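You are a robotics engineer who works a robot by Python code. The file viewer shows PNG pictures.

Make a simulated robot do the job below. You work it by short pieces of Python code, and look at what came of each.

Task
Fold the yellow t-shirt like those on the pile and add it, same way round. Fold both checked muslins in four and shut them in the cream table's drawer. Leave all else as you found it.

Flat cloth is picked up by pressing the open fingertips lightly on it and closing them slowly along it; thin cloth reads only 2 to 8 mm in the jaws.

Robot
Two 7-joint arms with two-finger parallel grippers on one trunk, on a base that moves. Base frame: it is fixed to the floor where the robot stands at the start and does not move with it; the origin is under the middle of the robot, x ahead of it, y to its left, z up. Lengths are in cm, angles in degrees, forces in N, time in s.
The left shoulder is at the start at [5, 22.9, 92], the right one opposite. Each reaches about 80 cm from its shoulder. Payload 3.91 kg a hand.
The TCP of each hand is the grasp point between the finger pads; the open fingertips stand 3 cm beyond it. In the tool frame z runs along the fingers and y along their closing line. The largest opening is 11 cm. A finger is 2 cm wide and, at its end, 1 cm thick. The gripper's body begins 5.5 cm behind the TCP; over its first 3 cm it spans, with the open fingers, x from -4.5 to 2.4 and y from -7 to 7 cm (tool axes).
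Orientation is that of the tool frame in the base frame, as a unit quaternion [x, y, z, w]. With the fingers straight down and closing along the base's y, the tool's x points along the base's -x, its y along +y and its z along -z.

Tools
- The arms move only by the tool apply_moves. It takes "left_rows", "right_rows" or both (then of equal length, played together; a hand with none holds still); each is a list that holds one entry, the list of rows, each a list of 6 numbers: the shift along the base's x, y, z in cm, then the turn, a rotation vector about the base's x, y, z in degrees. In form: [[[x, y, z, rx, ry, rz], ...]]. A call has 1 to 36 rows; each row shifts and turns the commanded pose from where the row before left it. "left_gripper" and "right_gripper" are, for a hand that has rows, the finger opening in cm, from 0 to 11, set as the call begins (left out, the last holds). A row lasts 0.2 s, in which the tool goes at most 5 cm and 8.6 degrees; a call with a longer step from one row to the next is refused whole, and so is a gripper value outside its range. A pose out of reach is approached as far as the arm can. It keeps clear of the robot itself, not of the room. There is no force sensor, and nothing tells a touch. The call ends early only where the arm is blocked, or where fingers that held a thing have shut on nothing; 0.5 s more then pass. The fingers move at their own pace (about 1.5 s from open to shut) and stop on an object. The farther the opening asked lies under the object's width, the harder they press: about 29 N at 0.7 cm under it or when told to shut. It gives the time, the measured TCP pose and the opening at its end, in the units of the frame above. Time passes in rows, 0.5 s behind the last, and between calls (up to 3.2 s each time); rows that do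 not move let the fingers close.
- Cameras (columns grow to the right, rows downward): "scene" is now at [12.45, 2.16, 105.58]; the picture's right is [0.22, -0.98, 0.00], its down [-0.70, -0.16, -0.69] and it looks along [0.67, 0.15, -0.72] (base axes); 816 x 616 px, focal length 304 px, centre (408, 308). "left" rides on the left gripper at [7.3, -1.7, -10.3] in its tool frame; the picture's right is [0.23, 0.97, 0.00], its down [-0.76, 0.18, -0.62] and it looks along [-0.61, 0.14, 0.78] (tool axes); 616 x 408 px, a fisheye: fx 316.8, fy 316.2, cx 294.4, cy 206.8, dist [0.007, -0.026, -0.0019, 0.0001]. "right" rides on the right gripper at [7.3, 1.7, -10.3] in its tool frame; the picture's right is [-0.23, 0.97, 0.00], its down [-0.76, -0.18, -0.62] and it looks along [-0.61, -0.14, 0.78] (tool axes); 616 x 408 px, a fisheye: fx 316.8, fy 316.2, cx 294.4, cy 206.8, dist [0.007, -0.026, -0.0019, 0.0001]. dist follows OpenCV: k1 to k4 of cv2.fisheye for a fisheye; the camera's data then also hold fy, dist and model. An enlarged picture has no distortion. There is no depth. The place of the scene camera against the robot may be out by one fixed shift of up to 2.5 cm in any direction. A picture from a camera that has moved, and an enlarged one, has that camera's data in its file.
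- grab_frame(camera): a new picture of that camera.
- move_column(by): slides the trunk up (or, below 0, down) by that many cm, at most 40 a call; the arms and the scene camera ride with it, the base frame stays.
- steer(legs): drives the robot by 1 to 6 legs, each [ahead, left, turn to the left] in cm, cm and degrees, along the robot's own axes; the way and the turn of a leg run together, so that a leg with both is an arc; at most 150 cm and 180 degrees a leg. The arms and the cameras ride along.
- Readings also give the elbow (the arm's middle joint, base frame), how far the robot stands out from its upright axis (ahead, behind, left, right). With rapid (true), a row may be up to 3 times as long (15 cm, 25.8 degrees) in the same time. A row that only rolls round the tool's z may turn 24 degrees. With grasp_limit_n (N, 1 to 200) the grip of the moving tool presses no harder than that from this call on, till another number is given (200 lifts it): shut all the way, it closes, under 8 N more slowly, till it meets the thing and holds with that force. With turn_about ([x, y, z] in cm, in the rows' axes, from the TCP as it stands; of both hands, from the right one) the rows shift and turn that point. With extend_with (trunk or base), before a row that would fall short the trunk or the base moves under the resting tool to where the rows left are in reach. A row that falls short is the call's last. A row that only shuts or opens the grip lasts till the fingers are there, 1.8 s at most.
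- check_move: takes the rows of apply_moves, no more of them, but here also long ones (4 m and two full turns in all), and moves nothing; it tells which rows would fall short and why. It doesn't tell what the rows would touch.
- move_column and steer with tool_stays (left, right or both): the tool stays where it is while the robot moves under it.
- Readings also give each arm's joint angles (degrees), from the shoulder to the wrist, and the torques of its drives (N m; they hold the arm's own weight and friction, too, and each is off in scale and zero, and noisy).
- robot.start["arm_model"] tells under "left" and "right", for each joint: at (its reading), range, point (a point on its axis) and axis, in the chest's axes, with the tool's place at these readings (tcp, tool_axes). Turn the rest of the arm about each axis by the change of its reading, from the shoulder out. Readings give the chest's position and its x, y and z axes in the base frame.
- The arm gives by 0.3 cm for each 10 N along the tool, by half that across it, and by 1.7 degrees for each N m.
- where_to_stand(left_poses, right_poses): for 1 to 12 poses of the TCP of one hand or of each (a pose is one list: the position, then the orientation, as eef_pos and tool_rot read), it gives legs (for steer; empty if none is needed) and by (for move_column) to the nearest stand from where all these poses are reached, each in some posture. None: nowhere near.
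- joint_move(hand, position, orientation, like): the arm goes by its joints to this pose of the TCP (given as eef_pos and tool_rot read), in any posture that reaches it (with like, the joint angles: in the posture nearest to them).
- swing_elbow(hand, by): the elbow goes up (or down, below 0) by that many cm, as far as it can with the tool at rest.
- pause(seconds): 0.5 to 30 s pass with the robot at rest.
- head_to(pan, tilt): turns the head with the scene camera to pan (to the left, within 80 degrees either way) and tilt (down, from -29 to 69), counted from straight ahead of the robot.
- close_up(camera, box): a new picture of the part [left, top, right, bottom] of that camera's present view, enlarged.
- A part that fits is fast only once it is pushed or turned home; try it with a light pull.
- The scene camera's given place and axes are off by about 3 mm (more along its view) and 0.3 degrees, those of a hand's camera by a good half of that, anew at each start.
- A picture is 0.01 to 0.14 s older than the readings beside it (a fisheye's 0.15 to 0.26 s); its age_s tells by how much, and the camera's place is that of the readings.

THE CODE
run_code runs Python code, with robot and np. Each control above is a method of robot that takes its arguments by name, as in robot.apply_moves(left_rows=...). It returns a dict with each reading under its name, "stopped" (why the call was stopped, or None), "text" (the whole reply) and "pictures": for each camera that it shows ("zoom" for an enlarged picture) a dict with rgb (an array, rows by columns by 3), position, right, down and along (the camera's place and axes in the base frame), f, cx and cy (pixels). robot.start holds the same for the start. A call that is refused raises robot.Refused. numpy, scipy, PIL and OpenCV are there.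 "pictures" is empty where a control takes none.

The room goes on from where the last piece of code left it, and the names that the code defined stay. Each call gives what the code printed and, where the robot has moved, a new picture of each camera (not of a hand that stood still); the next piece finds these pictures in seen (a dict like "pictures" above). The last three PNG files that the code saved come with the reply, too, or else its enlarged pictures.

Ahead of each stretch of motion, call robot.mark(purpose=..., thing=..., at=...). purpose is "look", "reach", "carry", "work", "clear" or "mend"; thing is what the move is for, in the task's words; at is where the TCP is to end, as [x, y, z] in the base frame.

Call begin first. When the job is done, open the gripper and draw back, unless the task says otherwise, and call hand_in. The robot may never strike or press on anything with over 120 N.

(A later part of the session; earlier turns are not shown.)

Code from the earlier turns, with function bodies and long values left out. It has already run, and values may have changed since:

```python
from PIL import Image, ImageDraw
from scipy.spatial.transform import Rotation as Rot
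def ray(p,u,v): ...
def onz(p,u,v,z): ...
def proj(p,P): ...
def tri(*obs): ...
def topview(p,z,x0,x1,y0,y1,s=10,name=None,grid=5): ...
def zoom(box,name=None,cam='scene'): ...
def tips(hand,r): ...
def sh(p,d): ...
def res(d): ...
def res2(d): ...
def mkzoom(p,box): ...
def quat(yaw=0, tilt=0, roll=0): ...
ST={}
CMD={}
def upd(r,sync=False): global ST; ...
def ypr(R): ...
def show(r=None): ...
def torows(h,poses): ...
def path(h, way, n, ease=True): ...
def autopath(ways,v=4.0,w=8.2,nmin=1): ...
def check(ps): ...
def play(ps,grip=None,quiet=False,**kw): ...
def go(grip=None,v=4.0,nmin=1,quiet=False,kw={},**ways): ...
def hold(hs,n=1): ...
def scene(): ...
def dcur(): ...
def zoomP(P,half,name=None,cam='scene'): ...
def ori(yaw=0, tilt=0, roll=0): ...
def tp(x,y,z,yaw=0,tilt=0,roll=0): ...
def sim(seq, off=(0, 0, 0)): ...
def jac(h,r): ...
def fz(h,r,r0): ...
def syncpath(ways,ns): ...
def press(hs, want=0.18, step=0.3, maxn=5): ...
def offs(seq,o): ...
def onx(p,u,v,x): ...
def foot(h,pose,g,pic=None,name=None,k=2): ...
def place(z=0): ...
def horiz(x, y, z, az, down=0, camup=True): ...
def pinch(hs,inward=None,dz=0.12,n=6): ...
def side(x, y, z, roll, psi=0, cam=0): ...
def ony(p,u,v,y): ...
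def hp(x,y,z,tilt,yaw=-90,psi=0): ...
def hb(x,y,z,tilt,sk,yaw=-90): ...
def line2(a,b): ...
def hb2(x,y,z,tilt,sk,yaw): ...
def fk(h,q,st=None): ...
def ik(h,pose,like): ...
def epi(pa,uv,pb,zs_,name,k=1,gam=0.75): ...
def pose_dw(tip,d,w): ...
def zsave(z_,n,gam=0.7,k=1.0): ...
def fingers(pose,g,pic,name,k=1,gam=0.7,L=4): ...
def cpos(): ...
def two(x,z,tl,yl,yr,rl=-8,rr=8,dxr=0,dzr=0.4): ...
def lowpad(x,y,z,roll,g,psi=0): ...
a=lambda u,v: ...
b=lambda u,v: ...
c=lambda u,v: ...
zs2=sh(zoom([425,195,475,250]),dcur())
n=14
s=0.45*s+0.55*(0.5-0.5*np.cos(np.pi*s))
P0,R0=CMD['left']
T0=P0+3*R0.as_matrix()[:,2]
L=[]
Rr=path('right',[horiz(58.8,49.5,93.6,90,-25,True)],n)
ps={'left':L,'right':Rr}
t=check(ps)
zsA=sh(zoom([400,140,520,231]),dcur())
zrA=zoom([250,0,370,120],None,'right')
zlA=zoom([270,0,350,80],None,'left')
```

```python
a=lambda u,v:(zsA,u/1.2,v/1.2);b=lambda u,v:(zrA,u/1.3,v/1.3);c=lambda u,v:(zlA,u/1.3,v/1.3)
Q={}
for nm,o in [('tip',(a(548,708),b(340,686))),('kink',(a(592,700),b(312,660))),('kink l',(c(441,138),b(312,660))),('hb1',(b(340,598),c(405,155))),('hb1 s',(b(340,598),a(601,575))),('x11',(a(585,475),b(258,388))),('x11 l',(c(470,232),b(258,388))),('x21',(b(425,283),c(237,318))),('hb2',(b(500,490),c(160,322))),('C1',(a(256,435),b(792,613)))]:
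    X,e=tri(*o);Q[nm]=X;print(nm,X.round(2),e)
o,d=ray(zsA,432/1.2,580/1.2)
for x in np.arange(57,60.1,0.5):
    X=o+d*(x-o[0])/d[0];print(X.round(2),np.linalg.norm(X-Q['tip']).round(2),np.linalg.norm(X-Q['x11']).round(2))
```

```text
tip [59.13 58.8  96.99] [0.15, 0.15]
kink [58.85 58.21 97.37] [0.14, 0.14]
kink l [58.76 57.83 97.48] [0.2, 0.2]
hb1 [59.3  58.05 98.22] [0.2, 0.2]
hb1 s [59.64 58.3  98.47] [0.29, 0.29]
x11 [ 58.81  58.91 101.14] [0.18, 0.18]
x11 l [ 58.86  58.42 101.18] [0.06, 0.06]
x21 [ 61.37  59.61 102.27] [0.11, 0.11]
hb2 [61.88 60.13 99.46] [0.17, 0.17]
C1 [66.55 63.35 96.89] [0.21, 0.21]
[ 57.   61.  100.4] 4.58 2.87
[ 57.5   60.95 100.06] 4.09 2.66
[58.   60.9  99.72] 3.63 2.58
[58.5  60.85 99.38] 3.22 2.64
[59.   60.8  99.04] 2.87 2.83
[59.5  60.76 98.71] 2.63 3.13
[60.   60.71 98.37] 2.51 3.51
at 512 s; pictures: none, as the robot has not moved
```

```python
zr2=zoom([325,10,415,100],None,'right');zsave(zr2,'b.png',0.6,1.3)
zl2=zoom([195,10,285,100],None,'left');zsave(zl2,'c.png',0.65,1.3)
I=Image.open('c.png');D=ImageDraw.Draw(I)
u,v=1.3*proj(zl2,Q['C1']);D.ellipse([u-4,v-4,u+4,v+4],outline=(255,0,0));I.save('c.png')
```

```text
at 512 s; pictures: b.png, c.png
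```

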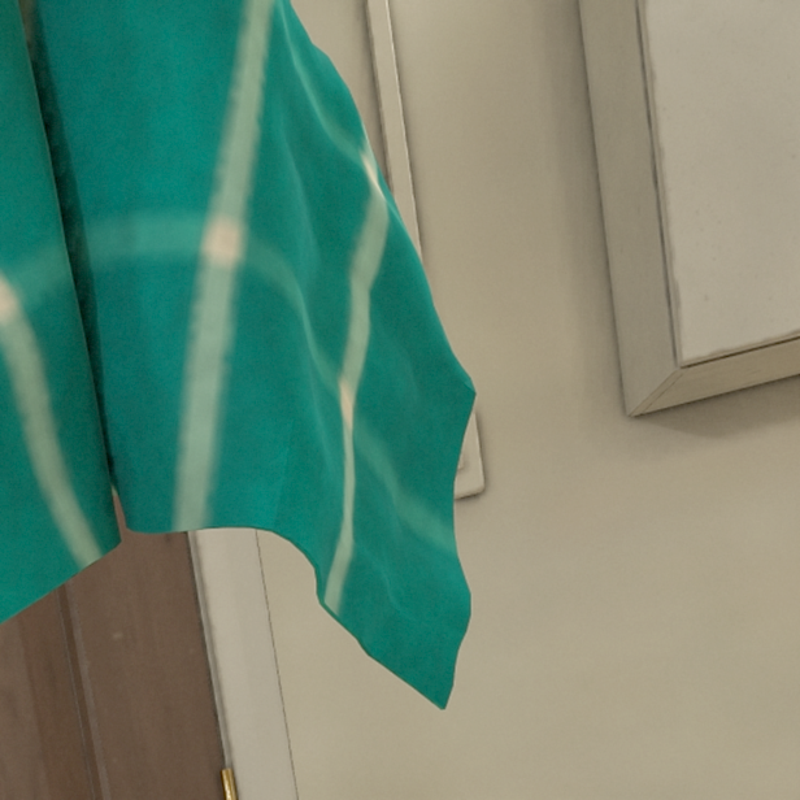

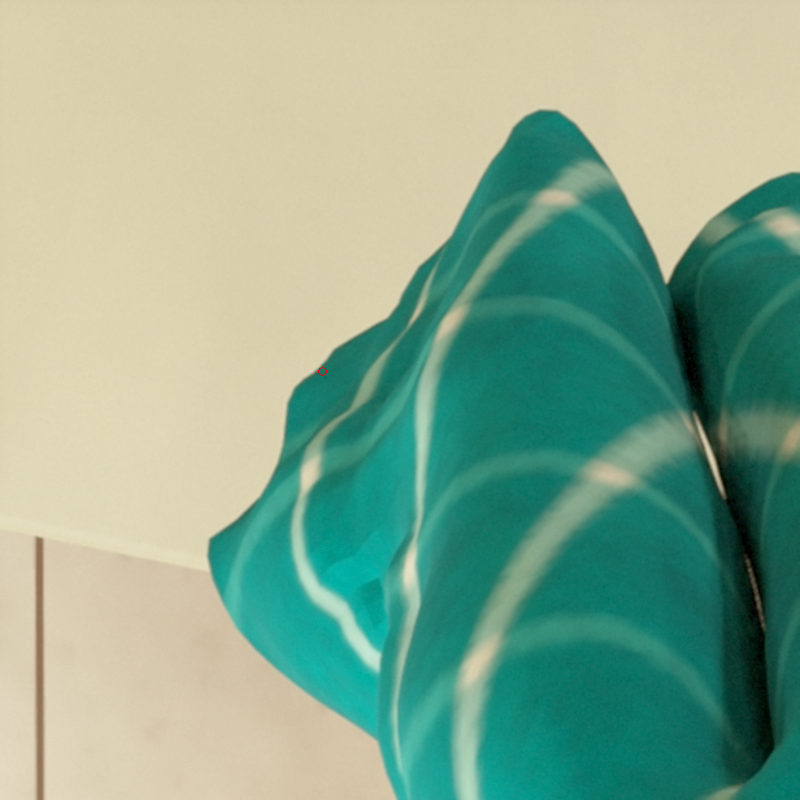

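```python
b=lambda u,v:(zr2,u/1.3,v/1.3);c=lambda u,v:(zl2,u/1.3,v/1.3)
for nm,o in [('tip',(b(445,708),c(325,362))),('hb1',(b(332,612),c(433,275))),('x11',(b(346,400),c(372,385))),('x12',(b(372,172),c(311,467))),('ha1',(b(458,555),c(280,460))),('fold',(b(474,395),c(210,542))),('x21',(b(222,243),c(553,198))),('hb2',(b(190,528),c(590,170)))]:
    X,e=tri(*o);Q['c_'+nm]=X;print(nm,X.round(2),e)
```

```text
tip [66.57 63.19 97.04] [0.04, 0.04]
hb1 [65.11 61.61 98.37] [0.06, 0.06]
x11 [ 65.78  62.55 100.99] [0.02, 0.02]
x12 [ 66.46  62.99 103.63] [0.1, 0.1]
ha1 [67.09 64.08 99.05] [0.15, 0.15]
fold [ 67.76  64.74 101.13] [0.12, 0.12]
x21 [ 64.04  59.91 102.36] [0.09, 0.09]
hb2 [63.33 59.87 99.43] [0.06, 0.06]
at 512 s; pictures: none, as the robot has not moved
```

```python
n=18
s=np.arange(1,n+1)/n;s=0.55*s+0.45*(0.5-0.5*np.cos(np.pi*s))
P0,R0=CMD['left'];T0=P0+3*R0.as_matrix()[:,2]
for dT in ([0,0,0],[0,0,-1],[0,0,-2]):
    L=[]
    for q in s:
        R=Rot.from_euler('z',-125*q,degrees=True)*R0
        T=T0+q*np.array(dT,float);L.append((T-3*R.as_matrix()[:,2],R))
    Rr=path('right',[horiz(60.8,51.5,94.0+dT[2],103,-22,True)],n)
    ps={'left':L,'right':Rr};t=check(ps);print(dT,t,np.linalg.norm(np.array(torows('left',L))[:,3:],axis=1).max())
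    if t.startswith('every'): break
print([l for l in ST['text'].split('\n') if 'allow' in l])
```

```text
[0, 0, 0] every row is in reach 8.70329944132687
["left joints allow a turn about the tool's z of: [120.0, -230.0]", "right joints allow a turn about the tool's z of: [320.0, -40.0]"]
at 512 s; pictures: scene
```

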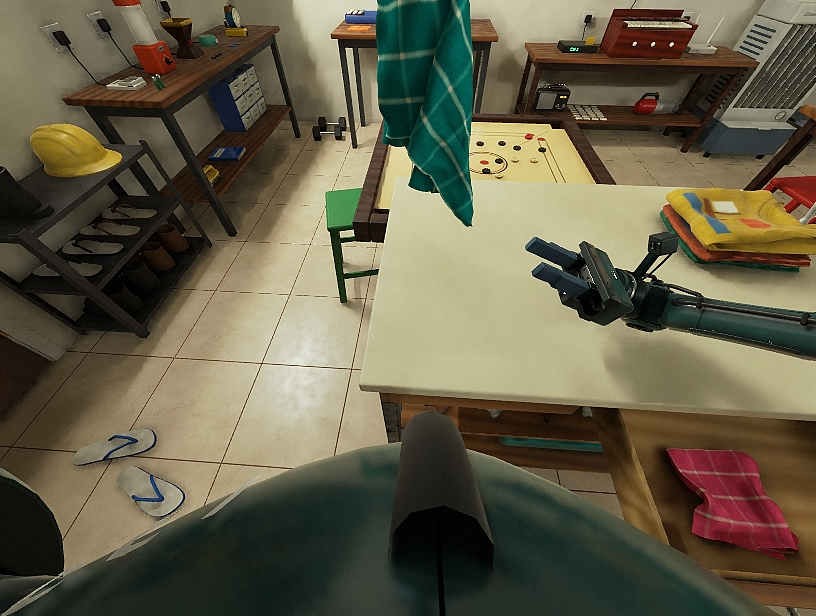

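```python
L=[]
for q in s:
    R=Rot.from_euler('z',-115*q,degrees=True)*R0
    L.append((T0-3*R.as_matrix()[:,2],R))
Rr=path('right',[horiz(62.6,52.5,94.6,113,-22,True)],n)
ps={'left':L,'right':Rr};t=check(ps);print(t)
robot.mark(purpose='mend',thing='teal checked muslin: present the flat corner',at=[63.7,50,93.5])
if t.startswith('every'):
    r=play(ps,grip={'right':3.2})
```

```text
every row is in reach
t 516.2 stopped None base [14.95, 63.25, 0.4] chest [15.08, 63.46, 107.11] out [61.0, 30.0, 30.0, 46.0]
left [ 61.81  63.61 119.96] err [-0.01 -0.01 -0.01] rot err [-0.17 -0.18 -0.02] gap 0.2 elbow [40.8, 82.0, 129.8] 
   q [139.3, -4.7, -115.7, 48.6, -43.1, 107.0, -158.4] tq [12.46, 3.85, 2.81, -4.23, -0.13, -0.04, -0.01]
right [63.58 49.86 93.47] err [-0.11 -0.08 -0.01] rot err [ 0.14  0.22 -0.1 ] gap 3.23 elbow [45.5, 24.08, 100.2] 
   q [76.2, 35.5, -107.7, 59.8, 23.9, 98.1, -116.7] tq [14.56, 1.39, 4.38, 1.15, 0.74, 0.12, 0.06]
at 517 s; pictures: scene, right, left
```

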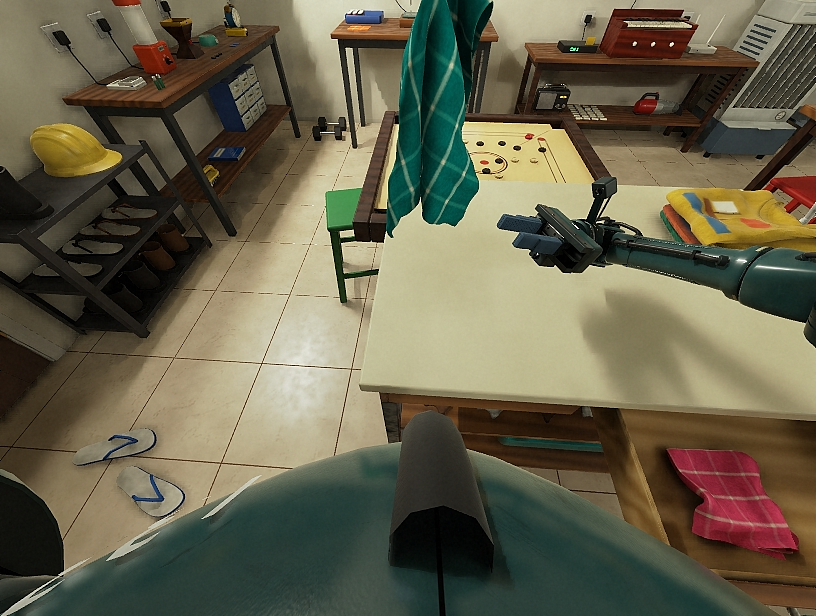

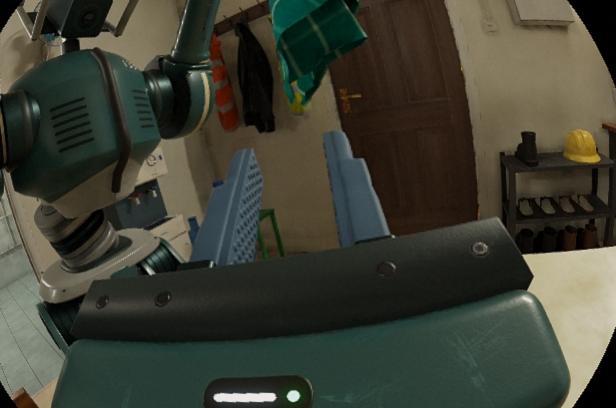

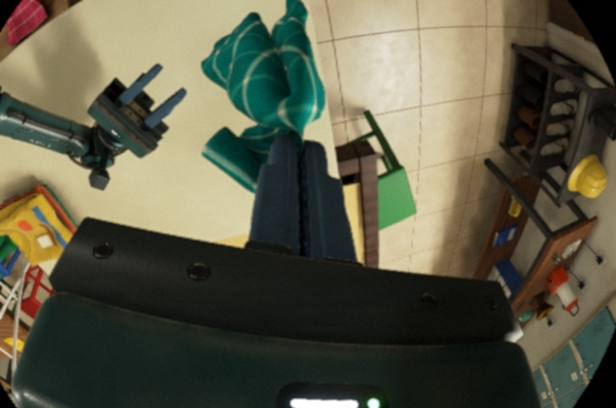

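```python
zsA=sh(zoom([375,145,505,243]),dcur());zsave(zsA,'a.png',0.6,1.2)
zrA=zoom([250,0,380,130],None,'right');zsave(zrA,'b.png',0.55,1.3)
zlA=zoom([190,0,320,130],None,'left');zsave(zlA,'c.png',0.65,1.3)
```

```text
at 517 s; pictures: a.png, b.png, c.png
```

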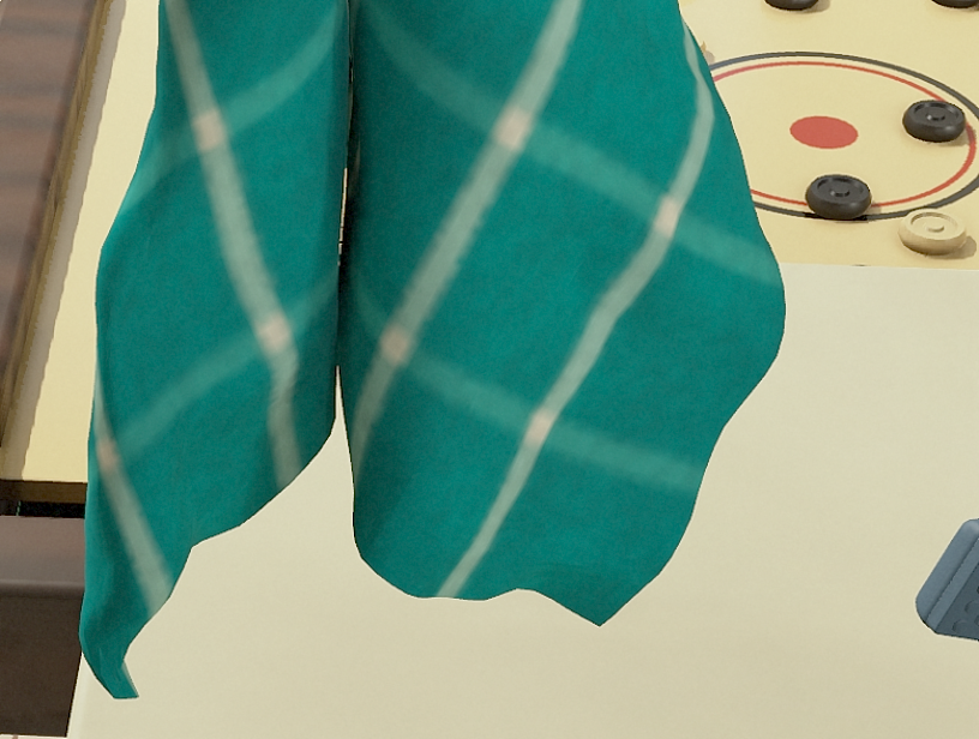

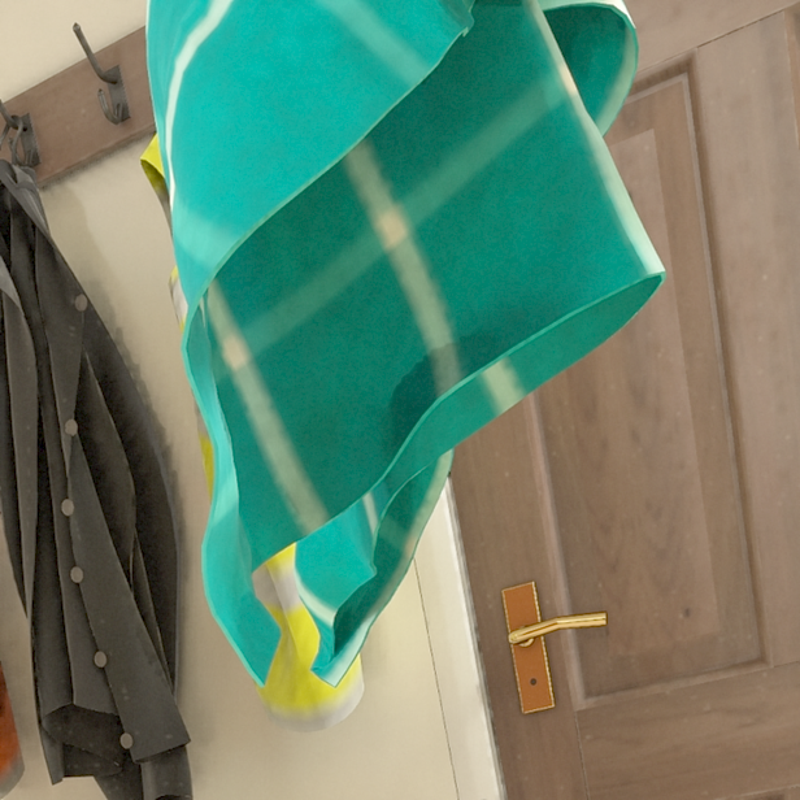

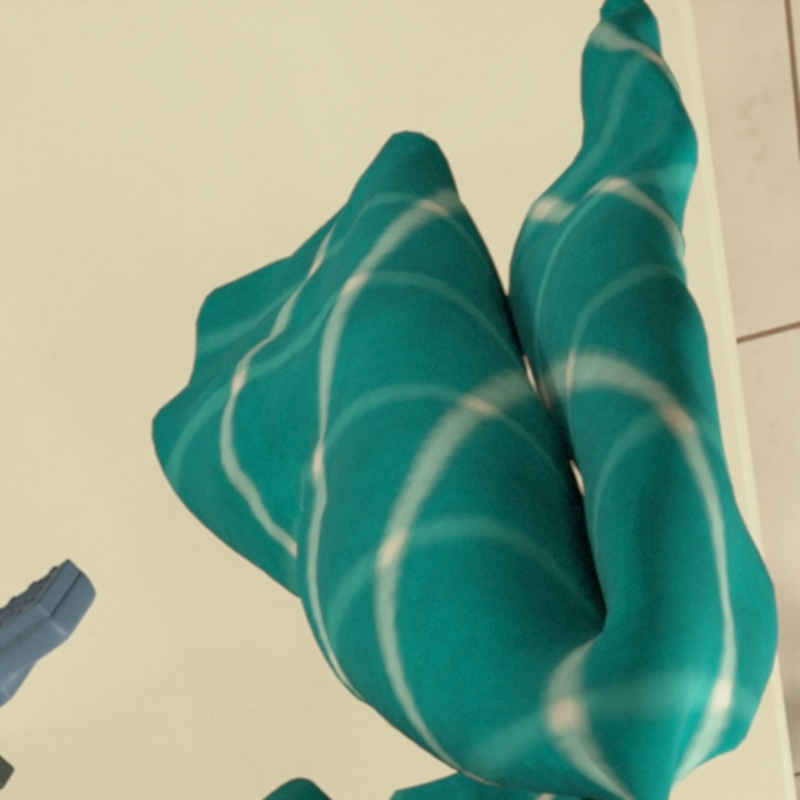

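```python
a=lambda u,v:(zsA,u/1.2,v/1.2);b=lambda u,v:(zrA,u/1.3,v/1.3);c=lambda u,v:(zlA,u/1.3,v/1.3)
for nm,o in [('tip',(a(600,626),b(262,685))),('ha mid',(a(668,565),b(203,560))),('ha1',(a(697,480),b(215,475))),('ha2',(a(780,285),b(205,285))),('hb notch',(a(520,590),b(253,575))),('hb1',(a(447,597),c(330,228))),('x11',(a(541,424),c(283,322))),('x12',(a(667,215),c(238,380))),('ha1 l',(a(697,480),c(196,345)))]:
    X,e=tri(*o);Q[nm]=X;print(nm,X.round(2),e)
```

```text
tip [58.52 60.41 97.18] [0.12, 0.12]
ha mid [58.25 59.6  98.88] [0.36, 0.36]
ha1 [58.98 59.24 99.88] [0.33, 0.33]
ha2 [ 60.11  58.29 102.12] [0.04, 0.04]
hb notch [57.79 61.88 98.71] [0.42, 0.42]
hb1 [57.71 62.33 98.12] [0.57, 0.57]
x11 [ 58.55  61.18 100.67] [0.51, 0.51]
x12 [ 58.65  60.15 103.86] [0.11, 0.11]
ha1 l [58.72 59.06 99.68] [0.15, 0.15]
at 517 s; pictures: none, as the robot has not moved
```

```python
pb=horiz(58.15,61.4,99.1,112,-23,True);d_=pb[1].as_matrix()[:,2]
robot.mark(purpose='reach',thing='teal checked muslin: first corner',at=[float(v) for v in pb[0].round(1)])
ps=autopath({'right':[(pb[0]-4.2*d_,pb[1])]},v=1.8)
r=play(ps)
zsB=zoomP((58,61,99),42,None);zrB=zoom([220,20,400,200],None,'right')
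fingers(pb,3.2,zsB,'a.png',gam=0.6);fingers(pb,3.2,zrB,'b.png',gam=0.55)
```

```text
t 518.2 stopped None base [14.95, 63.24, 0.4] chest [15.07, 63.46, 107.16] out [58.0, 30.0, 30.0, 48.0]
left [ 61.82  63.59 119.97] err [-0.   -0.03 -0.  ] rot err [-0.17 -0.19  0.09] gap 0.2 elbow [40.77, 82.1, 129.91] 
   q [139.3, -4.6, -115.8, 48.8, -43.0, 106.8, -158.2] tq [12.67, 4.18, 2.76, -4.02, -0.16, 0.06, 0.05]
right [60.54 55.21 96.24] err [-0.09 -0.04 -0.05] rot err [-0.3  -0.06  0.01] gap 3.23 elbow [45.12, 23.01, 101.9] 
   q [79.5, 38.0, -107.8, 76.3, 25.6, 84.5, -120.4] tq [14.25, 1.6, 5.01, 1.69, 0.6, 0.15, 0.02]
at 518 s; pictures: scene, right, a.png, b.png
```

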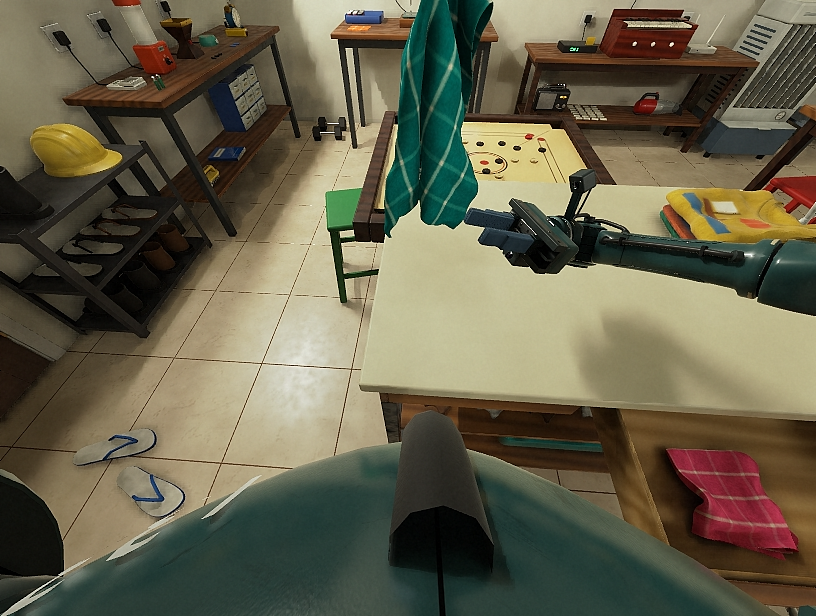

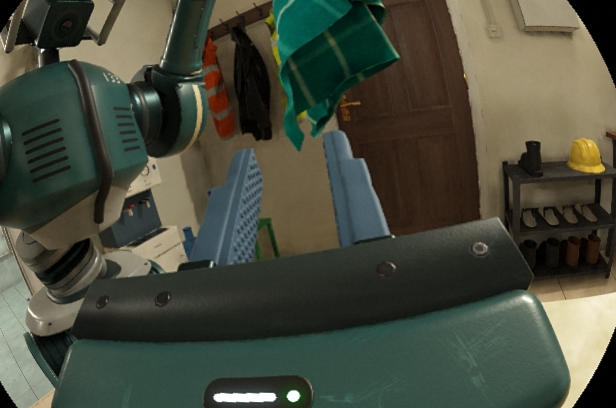

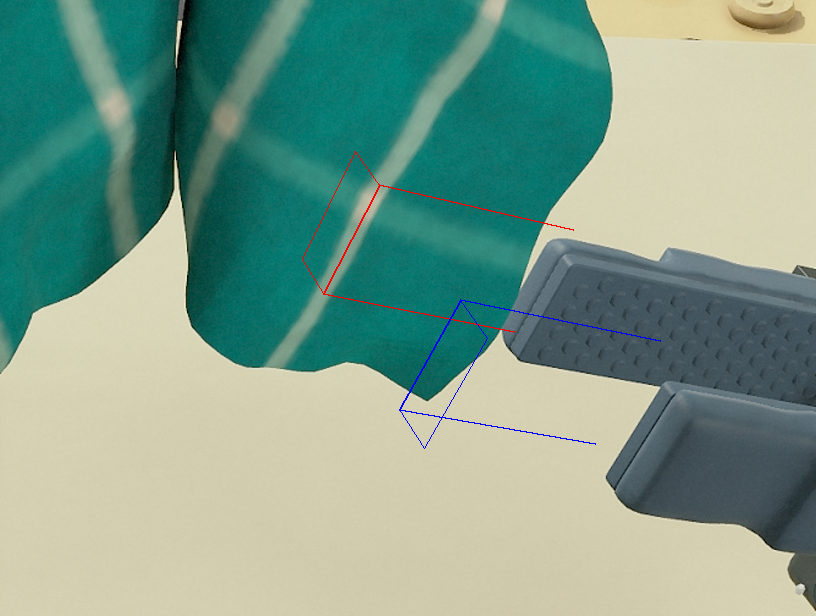

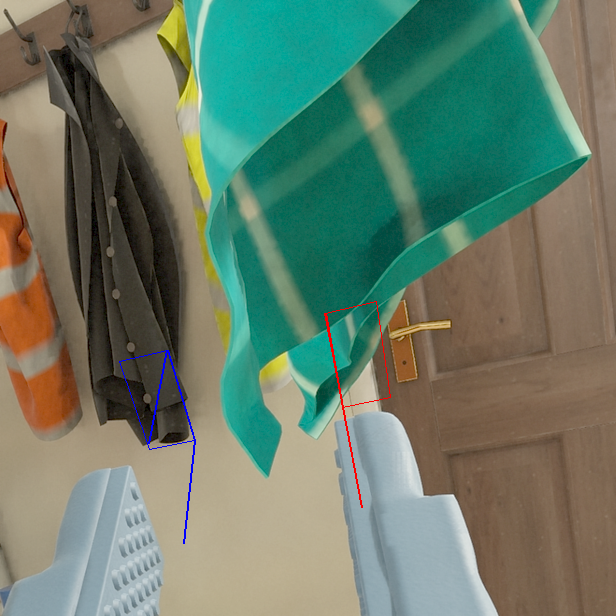

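```python
M=pb[1].as_matrix();tip=pb[0]+3*M[:,2]
for nm,o in [('tip',((zsB,427,400),(zrB,269,476))),('ha mid',((zsB,497,340),(zrB,224,400))),('ha1',((zsB,527,262),(zrB,231,320))),('notch',((zsB,350,363),(zrB,264,400))),('hb1',((zsB,275,366),(zrB,258,365)))]:
    X,e=tri(*o);print(nm,X.round(2),e,'tool',(M.T@(X-tip)).round(2))
```

```text
tip [58.3  60.6  97.16] [0.1, 0.1] tool [-1.48 -0.16 -1.49]
ha mid [58.07 59.7  98.69] [0.22, 0.22] tool [ 0.23 -0.71 -1.58]
ha1 [58.66 59.38 99.9 ] [0.36, 0.36] tool [ 1.55 -0.28 -1.59]
notch [57.71 62.02 98.46] [0.27, 0.27] tool [-0.88 -0.18  0.43]
hb1 [57.   63.26 99.08] [0.44, 0.44] tool [-0.86 -0.37  1.98]
at 518 s; pictures: none, as the robot has not moved
```

```python
pb2=(pb[0]+0.35*d_-0.25*M[:,1],pb[1])
r=play(syncpath({'right':[pb2]},[4]),quiet=True)
r=play(hold(['right'],1),grip={'right':0},grasp_limit_n=20)
zsB=zoomP((58,61,99),42,None);zsave(zsB,'a.png',0.6)
zrB=zoom([220,40,400,220],None,'right');zsave(zrB,'b.png',0.55)
```

```text
t 520.8 stopped None base [14.94, 63.25, 0.4] chest [15.07, 63.47, 107.03] out [56.0, 30.0, 30.0, 47.0]
left [ 61.82  63.59 119.97] err [-0.   -0.03 -0.  ] rot err [-0.17 -0.19  0.09] gap 0.2 elbow [40.78, 82.01, 129.81] 
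   q [139.3, -4.8, -115.7, 48.5, -43.0, 107.1, -158.4] tq [12.46, 4.1, 2.74, -4.12, -0.19, 0.01, 0.04]
right [58.73 58.99 97.99] err [-0.1  -0.05 -0.07] rot err [ 0.05 -0.11 -0.02] gap 0.17 elbow [45.61, 23.4, 102.5] 
   q [81.1, 37.0, -107.2, 83.6, 27.4, 76.9, -122.6] tq [13.82, 0.84, 5.18, 2.2, 0.63, 0.29, 0.08]
at 521 s; pictures: scene, right, a.png, b.png
```

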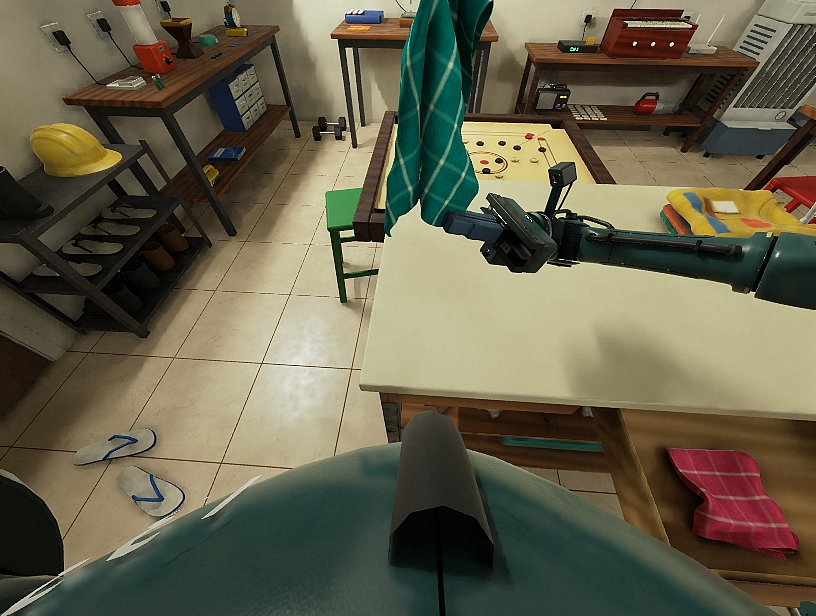

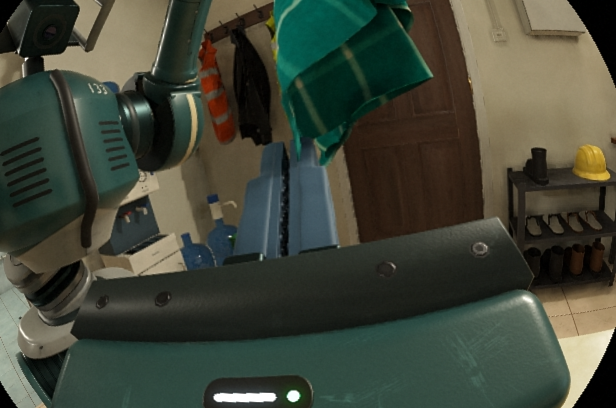

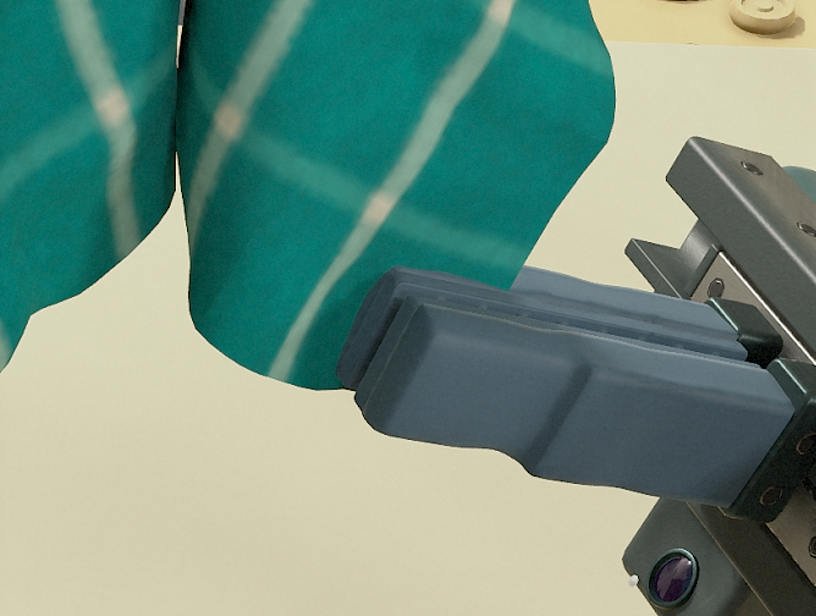

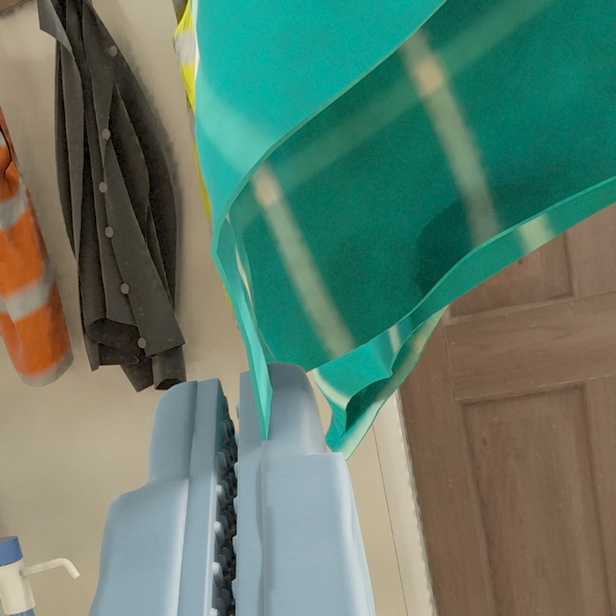

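```python
P0,R0=CMD['left'];T0=P0+3*R0.as_matrix()[:,2]
L1=[(np.array([61.5,72,112])-3*R0.as_matrix()[:,2],R0)]
R1=[tp(57,55.5,105.5,-72,0,62)]
psA=syncpath({'left':L1,'right':R1},[8])
L2=[tp(60,78,110,20,0,-12),tp(58,80,101,72,0,-45),horiz(56,74,92,-90,8,True)]
R2=[tp(56,54.5,111,-82,0,30),tp(55,55,114,-90,0,8),tp(55,55,114,-90,0,8)]
old=dict(CMD);CMD['left']=psA['left'][-1];CMD['right']=psA['right'][-1]
psB=syncpath({'left':L2,'right':R2},[6,8,7]);CMD.update(old)
allp={h:psA[h]+psB[h] for h in psA}
print(check(allp),{h:(np.linalg.norm(np.array(torows(h,allp[h]))[:,3:],axis=1).max().round(1),np.linalg.norm(np.array(torows(h,allp[h]))[:,:3],axis=1).max().round(1)) for h in allp})
tipof=lambda p:p[0]+3*p[1].as_matrix()[:,2]
print([round(float(np.linalg.norm(tipof(a)-tipof(b))),1) for a,b in zip(allp['left'],allp['right'])])
```

```text
every row is in reach {'left': (np.float64(8.2), np.float64(2.1)), 'right': (np.float64(7.2), np.float64(1.4))}
[17.4, 16.6, 16.1, 15.9, 16.0, 16.5, 17.2, 18.3, 19.2, 20.2, 21.2, 22.1, 23.1, 23.9, 24.4, 24.9, 25.4, 25.9, 26.5, 27.1, 27.8, 28.3, 28.6, 28.7, 28.8, 28.8, 28.9, 28.9, 29.1]
at 521 s; pictures: scene
```

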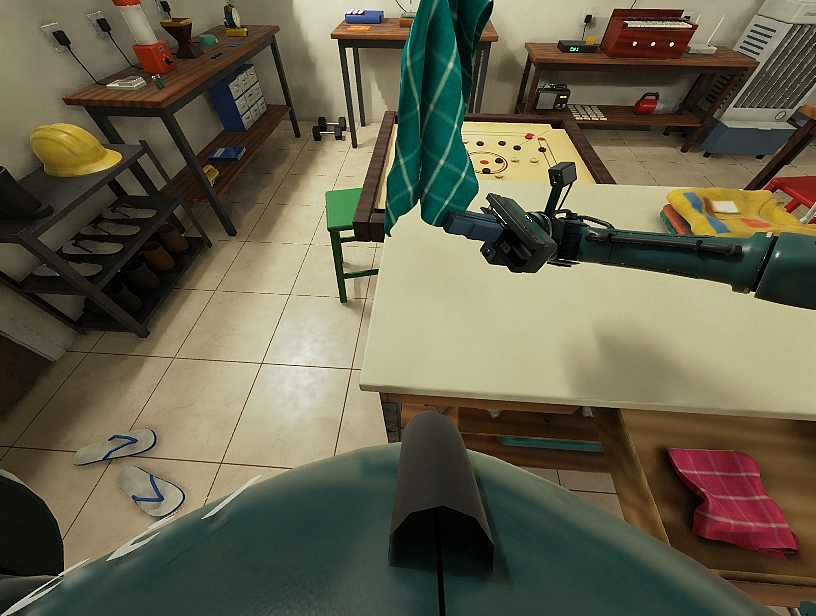

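```python
robot.mark(purpose='mend',thing='teal checked muslin: hang it from one corner',at=[55,54.6,117])
r=play(psA,quiet=True);print(r['left_finger_gap'],r['right_finger_gap'])
psB2={'left':[CMD['left']]*2+psB['left'],'right':psB['right']+[psB['right'][-1]]*2}
r=play(psB2,grip={'left':3.6})
```

```text
0.2 0.17
t 528.2 stopped None base [14.94, 63.25, 0.4] chest [15.07, 63.49, 107.15] out [47.0, 30.0, 57.0, 42.0]
left [55.95 76.98 92.42] err [-0.05  0.01  0.  ] rot err [0.2  0.02 0.52] gap 3.6 elbow [34.59, 113.79, 106.5] 
   q [90.7, 65.5, -113.6, 108.6, 2.9, 45.4, -112.6] tq [10.57, 0.37, 6.38, 1.39, 0.54, 0.3, 0.14]
right [ 54.94  54.55 116.91] err [-0.06 -0.03 -0.06] rot err [-0.13 -0.24 -0.1 ] gap 0.17 elbow [35.89, 29.1, 131.3] 
   q [148.7, 25.0, -117.7, 88.7, -34.6, 89.1, -37.1] tq [9.62, -0.54, 2.93, -3.28, -0.04, -0.32, 0.12]
at 529 s; pictures: scene, right, left
```

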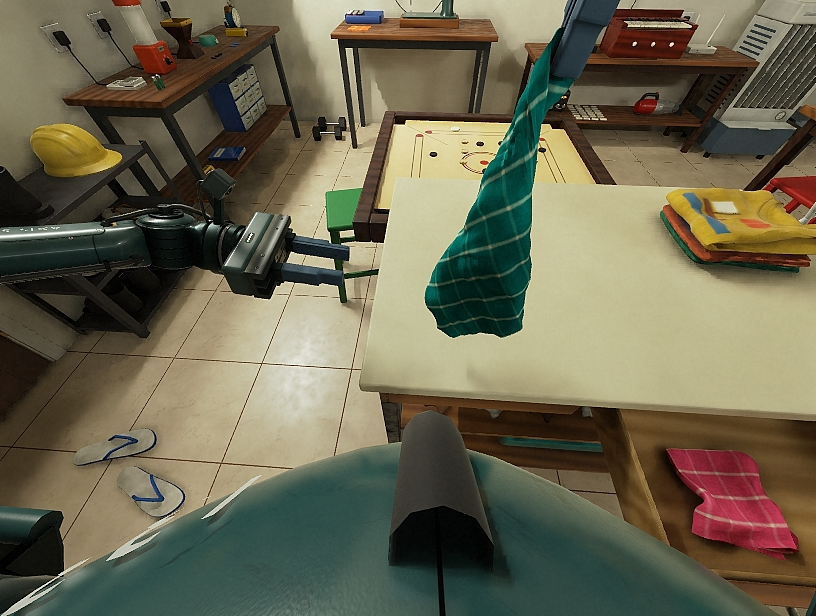

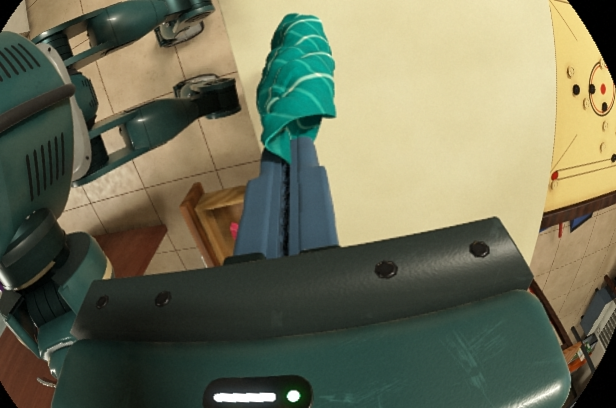

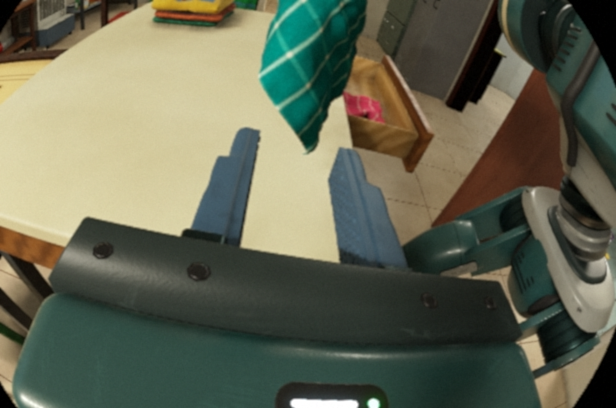

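```python
zsA=sh(zoom([360,180,590,354]),dcur());zsave(zsA,'a.png',0.6,1.2)
zrA=zoom([215,0,385,170],None,'right');zsave(zrA,'b.png',0.6,1.3)
zlA=zoom([225,0,395,170],None,'left');zsave(zlA,'c.png',0.6,1.3)
```

```text
at 532 s; pictures: a.png, b.png, c.png
```

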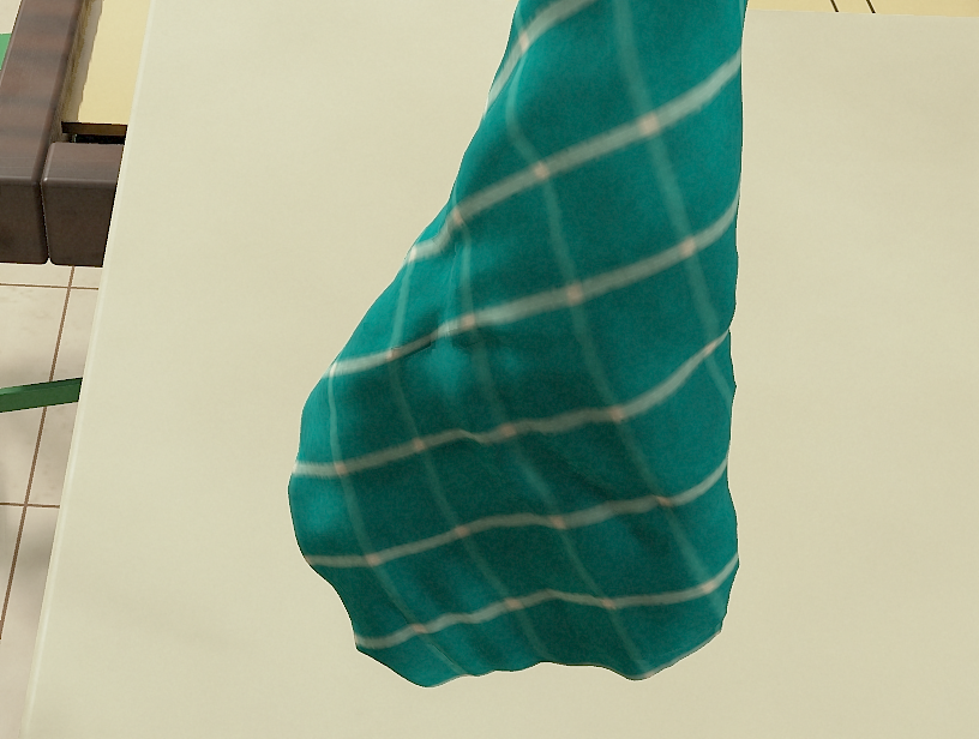

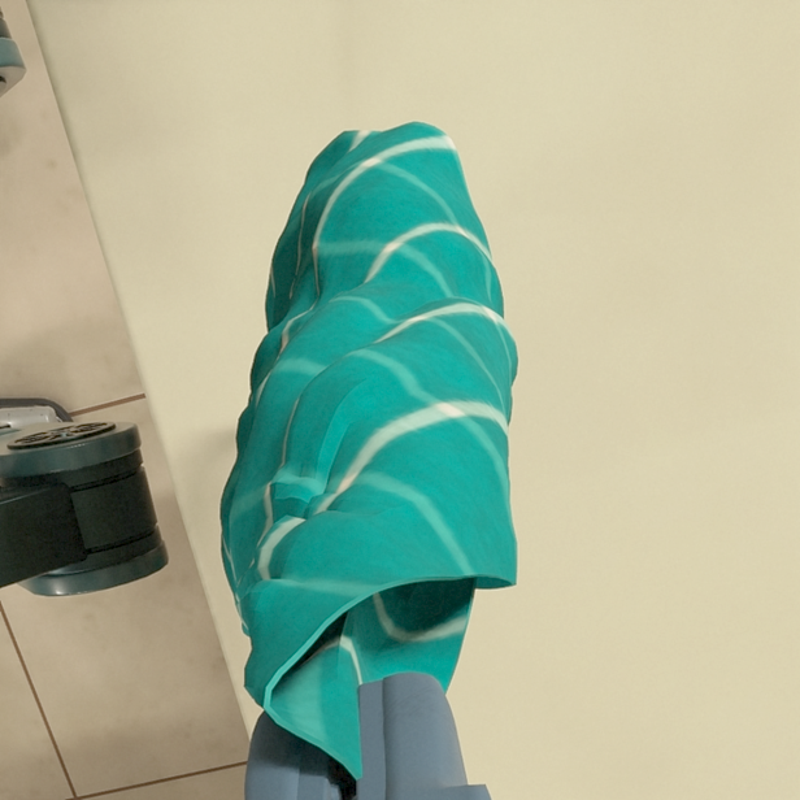

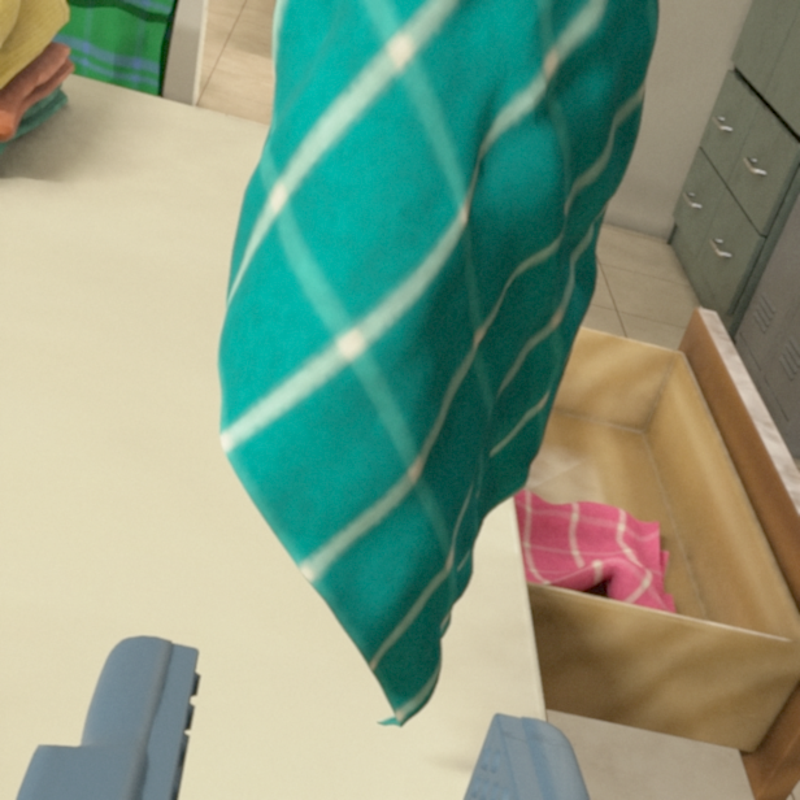

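```python
n=24
s=np.arange(1,n+1)/n;sy=0.72*s+0.28*(0.5-0.5*np.cos(np.pi*s));sp=0.5-0.5*np.cos(np.pi*s)
Rr=[tp(55+2*b,55+4*b,114+0.5*b,yaw=-90+164*a,roll=8-8*b) for a,b in zip(sy,sp)]
ps={'right':Rr};t=check(ps);print(t,np.linalg.norm(np.array(torows('right',Rr))[:,3:],axis=1).max())
robot.mark(purpose='mend',thing='teal checked muslin: present the second corner',at=[57,59,117.5])
if t.startswith('every'):
    r=play(ps)
```

```text
right hand would fall short: row 23, 24 (row 23: joint 6, 7 at its end (1 is at the shoulder); short by 0.2 cm and 6.0 degrees; another posture of the arm reaches the last pose; with extend_with the robot looks for a place from which the rows are in reach) 7.93405131212387
at 532 s; pictures: scene
```

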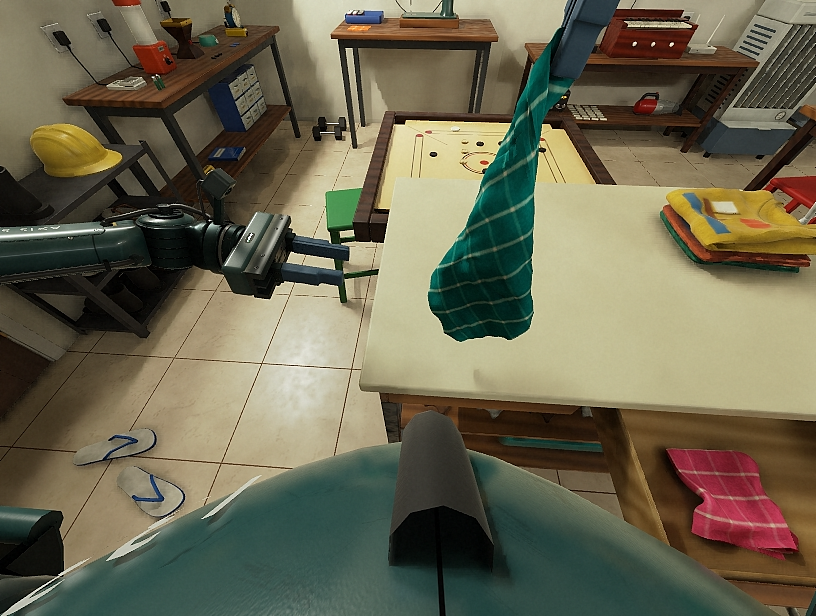

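```python
for (x,y,z) in [(57,59,114),(53,62,114),(52,66,114),(54,68,113.5)]:
    for yw in (60,70,80):
        seq=[{'right':tp(55+(x-55)*a,55+(y-55)*a,114+(z-114)*a,yaw=-90+(yw+90)*a,roll=8-8*a)} for a in (0.25,0.5,0.75,1)]
        print(x,y,z,yw,sim(seq)[:120])
```

```text
57 59 114 60 every row is in reach
57 59 114 70 right hand would fall short: row 4 (row 4: joint 6, 7 at its end (1 is at the shoulder); short by 0.2 cm and 7.0 degrees
57 59 114 80 right hand would fall short: row 4 (row 4: joint 6, 7 at its end (1 is at the shoulder); short by 0.5 cm and 17.0 degree
53 62 114 60 every row is in reach
53 62 114 70 every row is in reach
53 62 114 80 right hand would fall short: row 4 (row 4: joint 6, 7 at its end (1 is at the shoulder); short by 0.3 cm and 7.0 degrees
52 66 114 60 every row is in reach
52 66 114 70 every row is in reach
52 66 114 80 right hand would fall short: row 4 (row 4: joint 6, 7 at its end (1 is at the shoulder); short by 0.3 cm and 4.0 degrees
54 68 113.5 60 every row is in reach
54 68 113.5 70 every row is in reach
54 68 113.5 80 right hand would fall short: row 4 (row 4: joint 6, 7 at its end (1 is at the shoulder); short by 0.6 cm and 8.0 degrees
at 532 s; pictures: scene
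```

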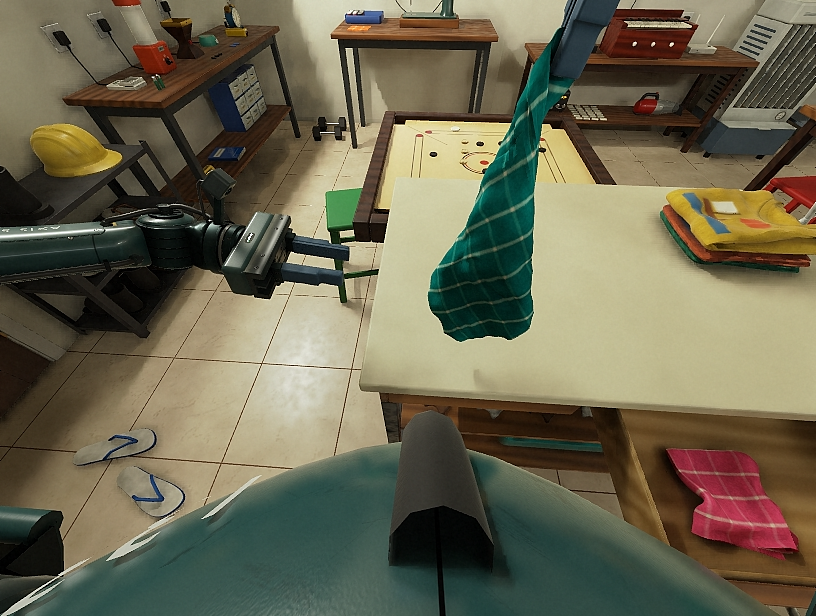

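```python
Rr=[tp(55-1.5*b,55+7*b,114,yaw=-90+158*a,roll=8-8*b) for a,b in zip(sy,sp)]
ps={'right':Rr};t=check(ps);print(t)
robot.mark(purpose='mend',thing='teal checked muslin: present the second corner',at=[53.5,62,117])
if t.startswith('every'):
    r=play(ps)
```

```text
every row is in reach
t 536.9 stopped None base [14.95, 63.25, 0.4] chest [15.1, 63.48, 107.15] out [47.0, 30.0, 57.0, 35.0]
left [55.96 77.   92.43] err [-0.04  0.03  0.01] rot err [0.31 0.03 0.4 ] gap 3.6 elbow [34.61, 113.81, 106.6] 
   q [90.8, 65.5, -113.7, 108.6, 2.7, 45.4, -112.5] tq [9.57, -0.03, 6.57, 0.97, 0.67, 0.35, 0.04]
right [ 53.5   61.93 116.9 ] err [ 0.   -0.07 -0.1 ] rot err [ 0.29  0.19 -0.02] gap 0.17 elbow [44.91, 35.11, 125.1] 
   q [125.4, 13.7, -82.6, 81.1, -56.4, 108.8, -172.5] tq [11.54, 1.5, 4.04, -1.43, -0.1, -0.16, 0.07]
at 537 s; pictures: scene, right
```

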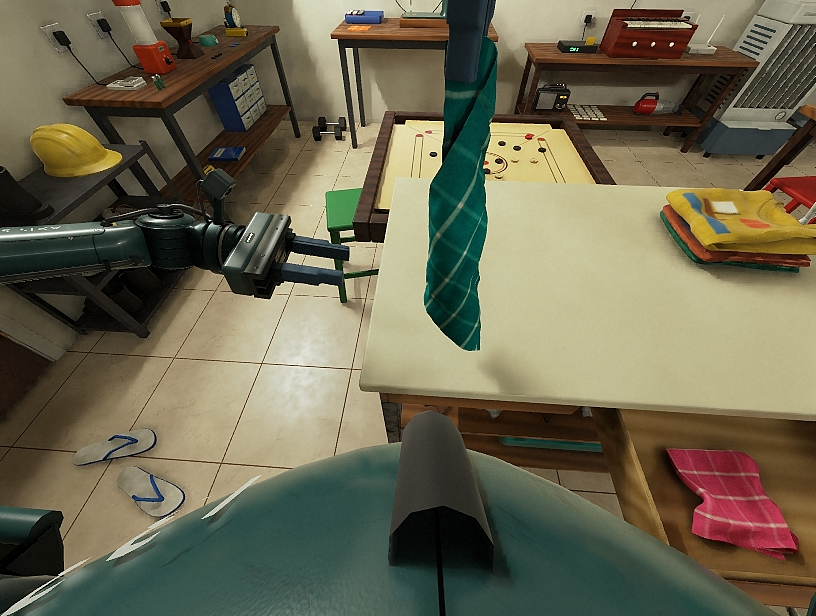

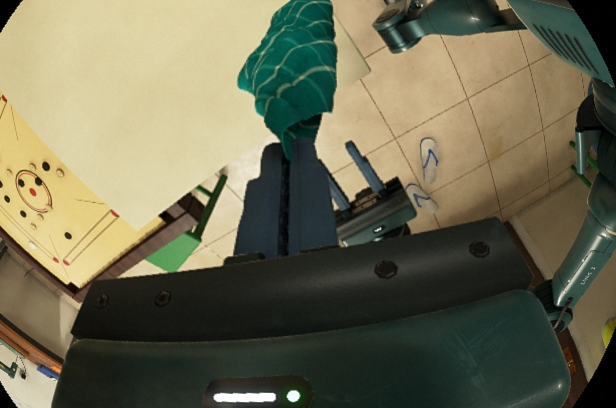

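```python
zsA=sh(zoom([340,180,570,354]),dcur());zsave(zsA,'a.png',0.6,1.2)
zrA=zoom([215,0,385,170],None,'right');zsave(zrA,'b.png',0.6,1.3)
zlA=zoom([215,0,415,200],None,'left');zsave(zlA,'c.png',0.6,1.3)
```

```text
at 538 s; pictures: a.png, b.png, c.png
```

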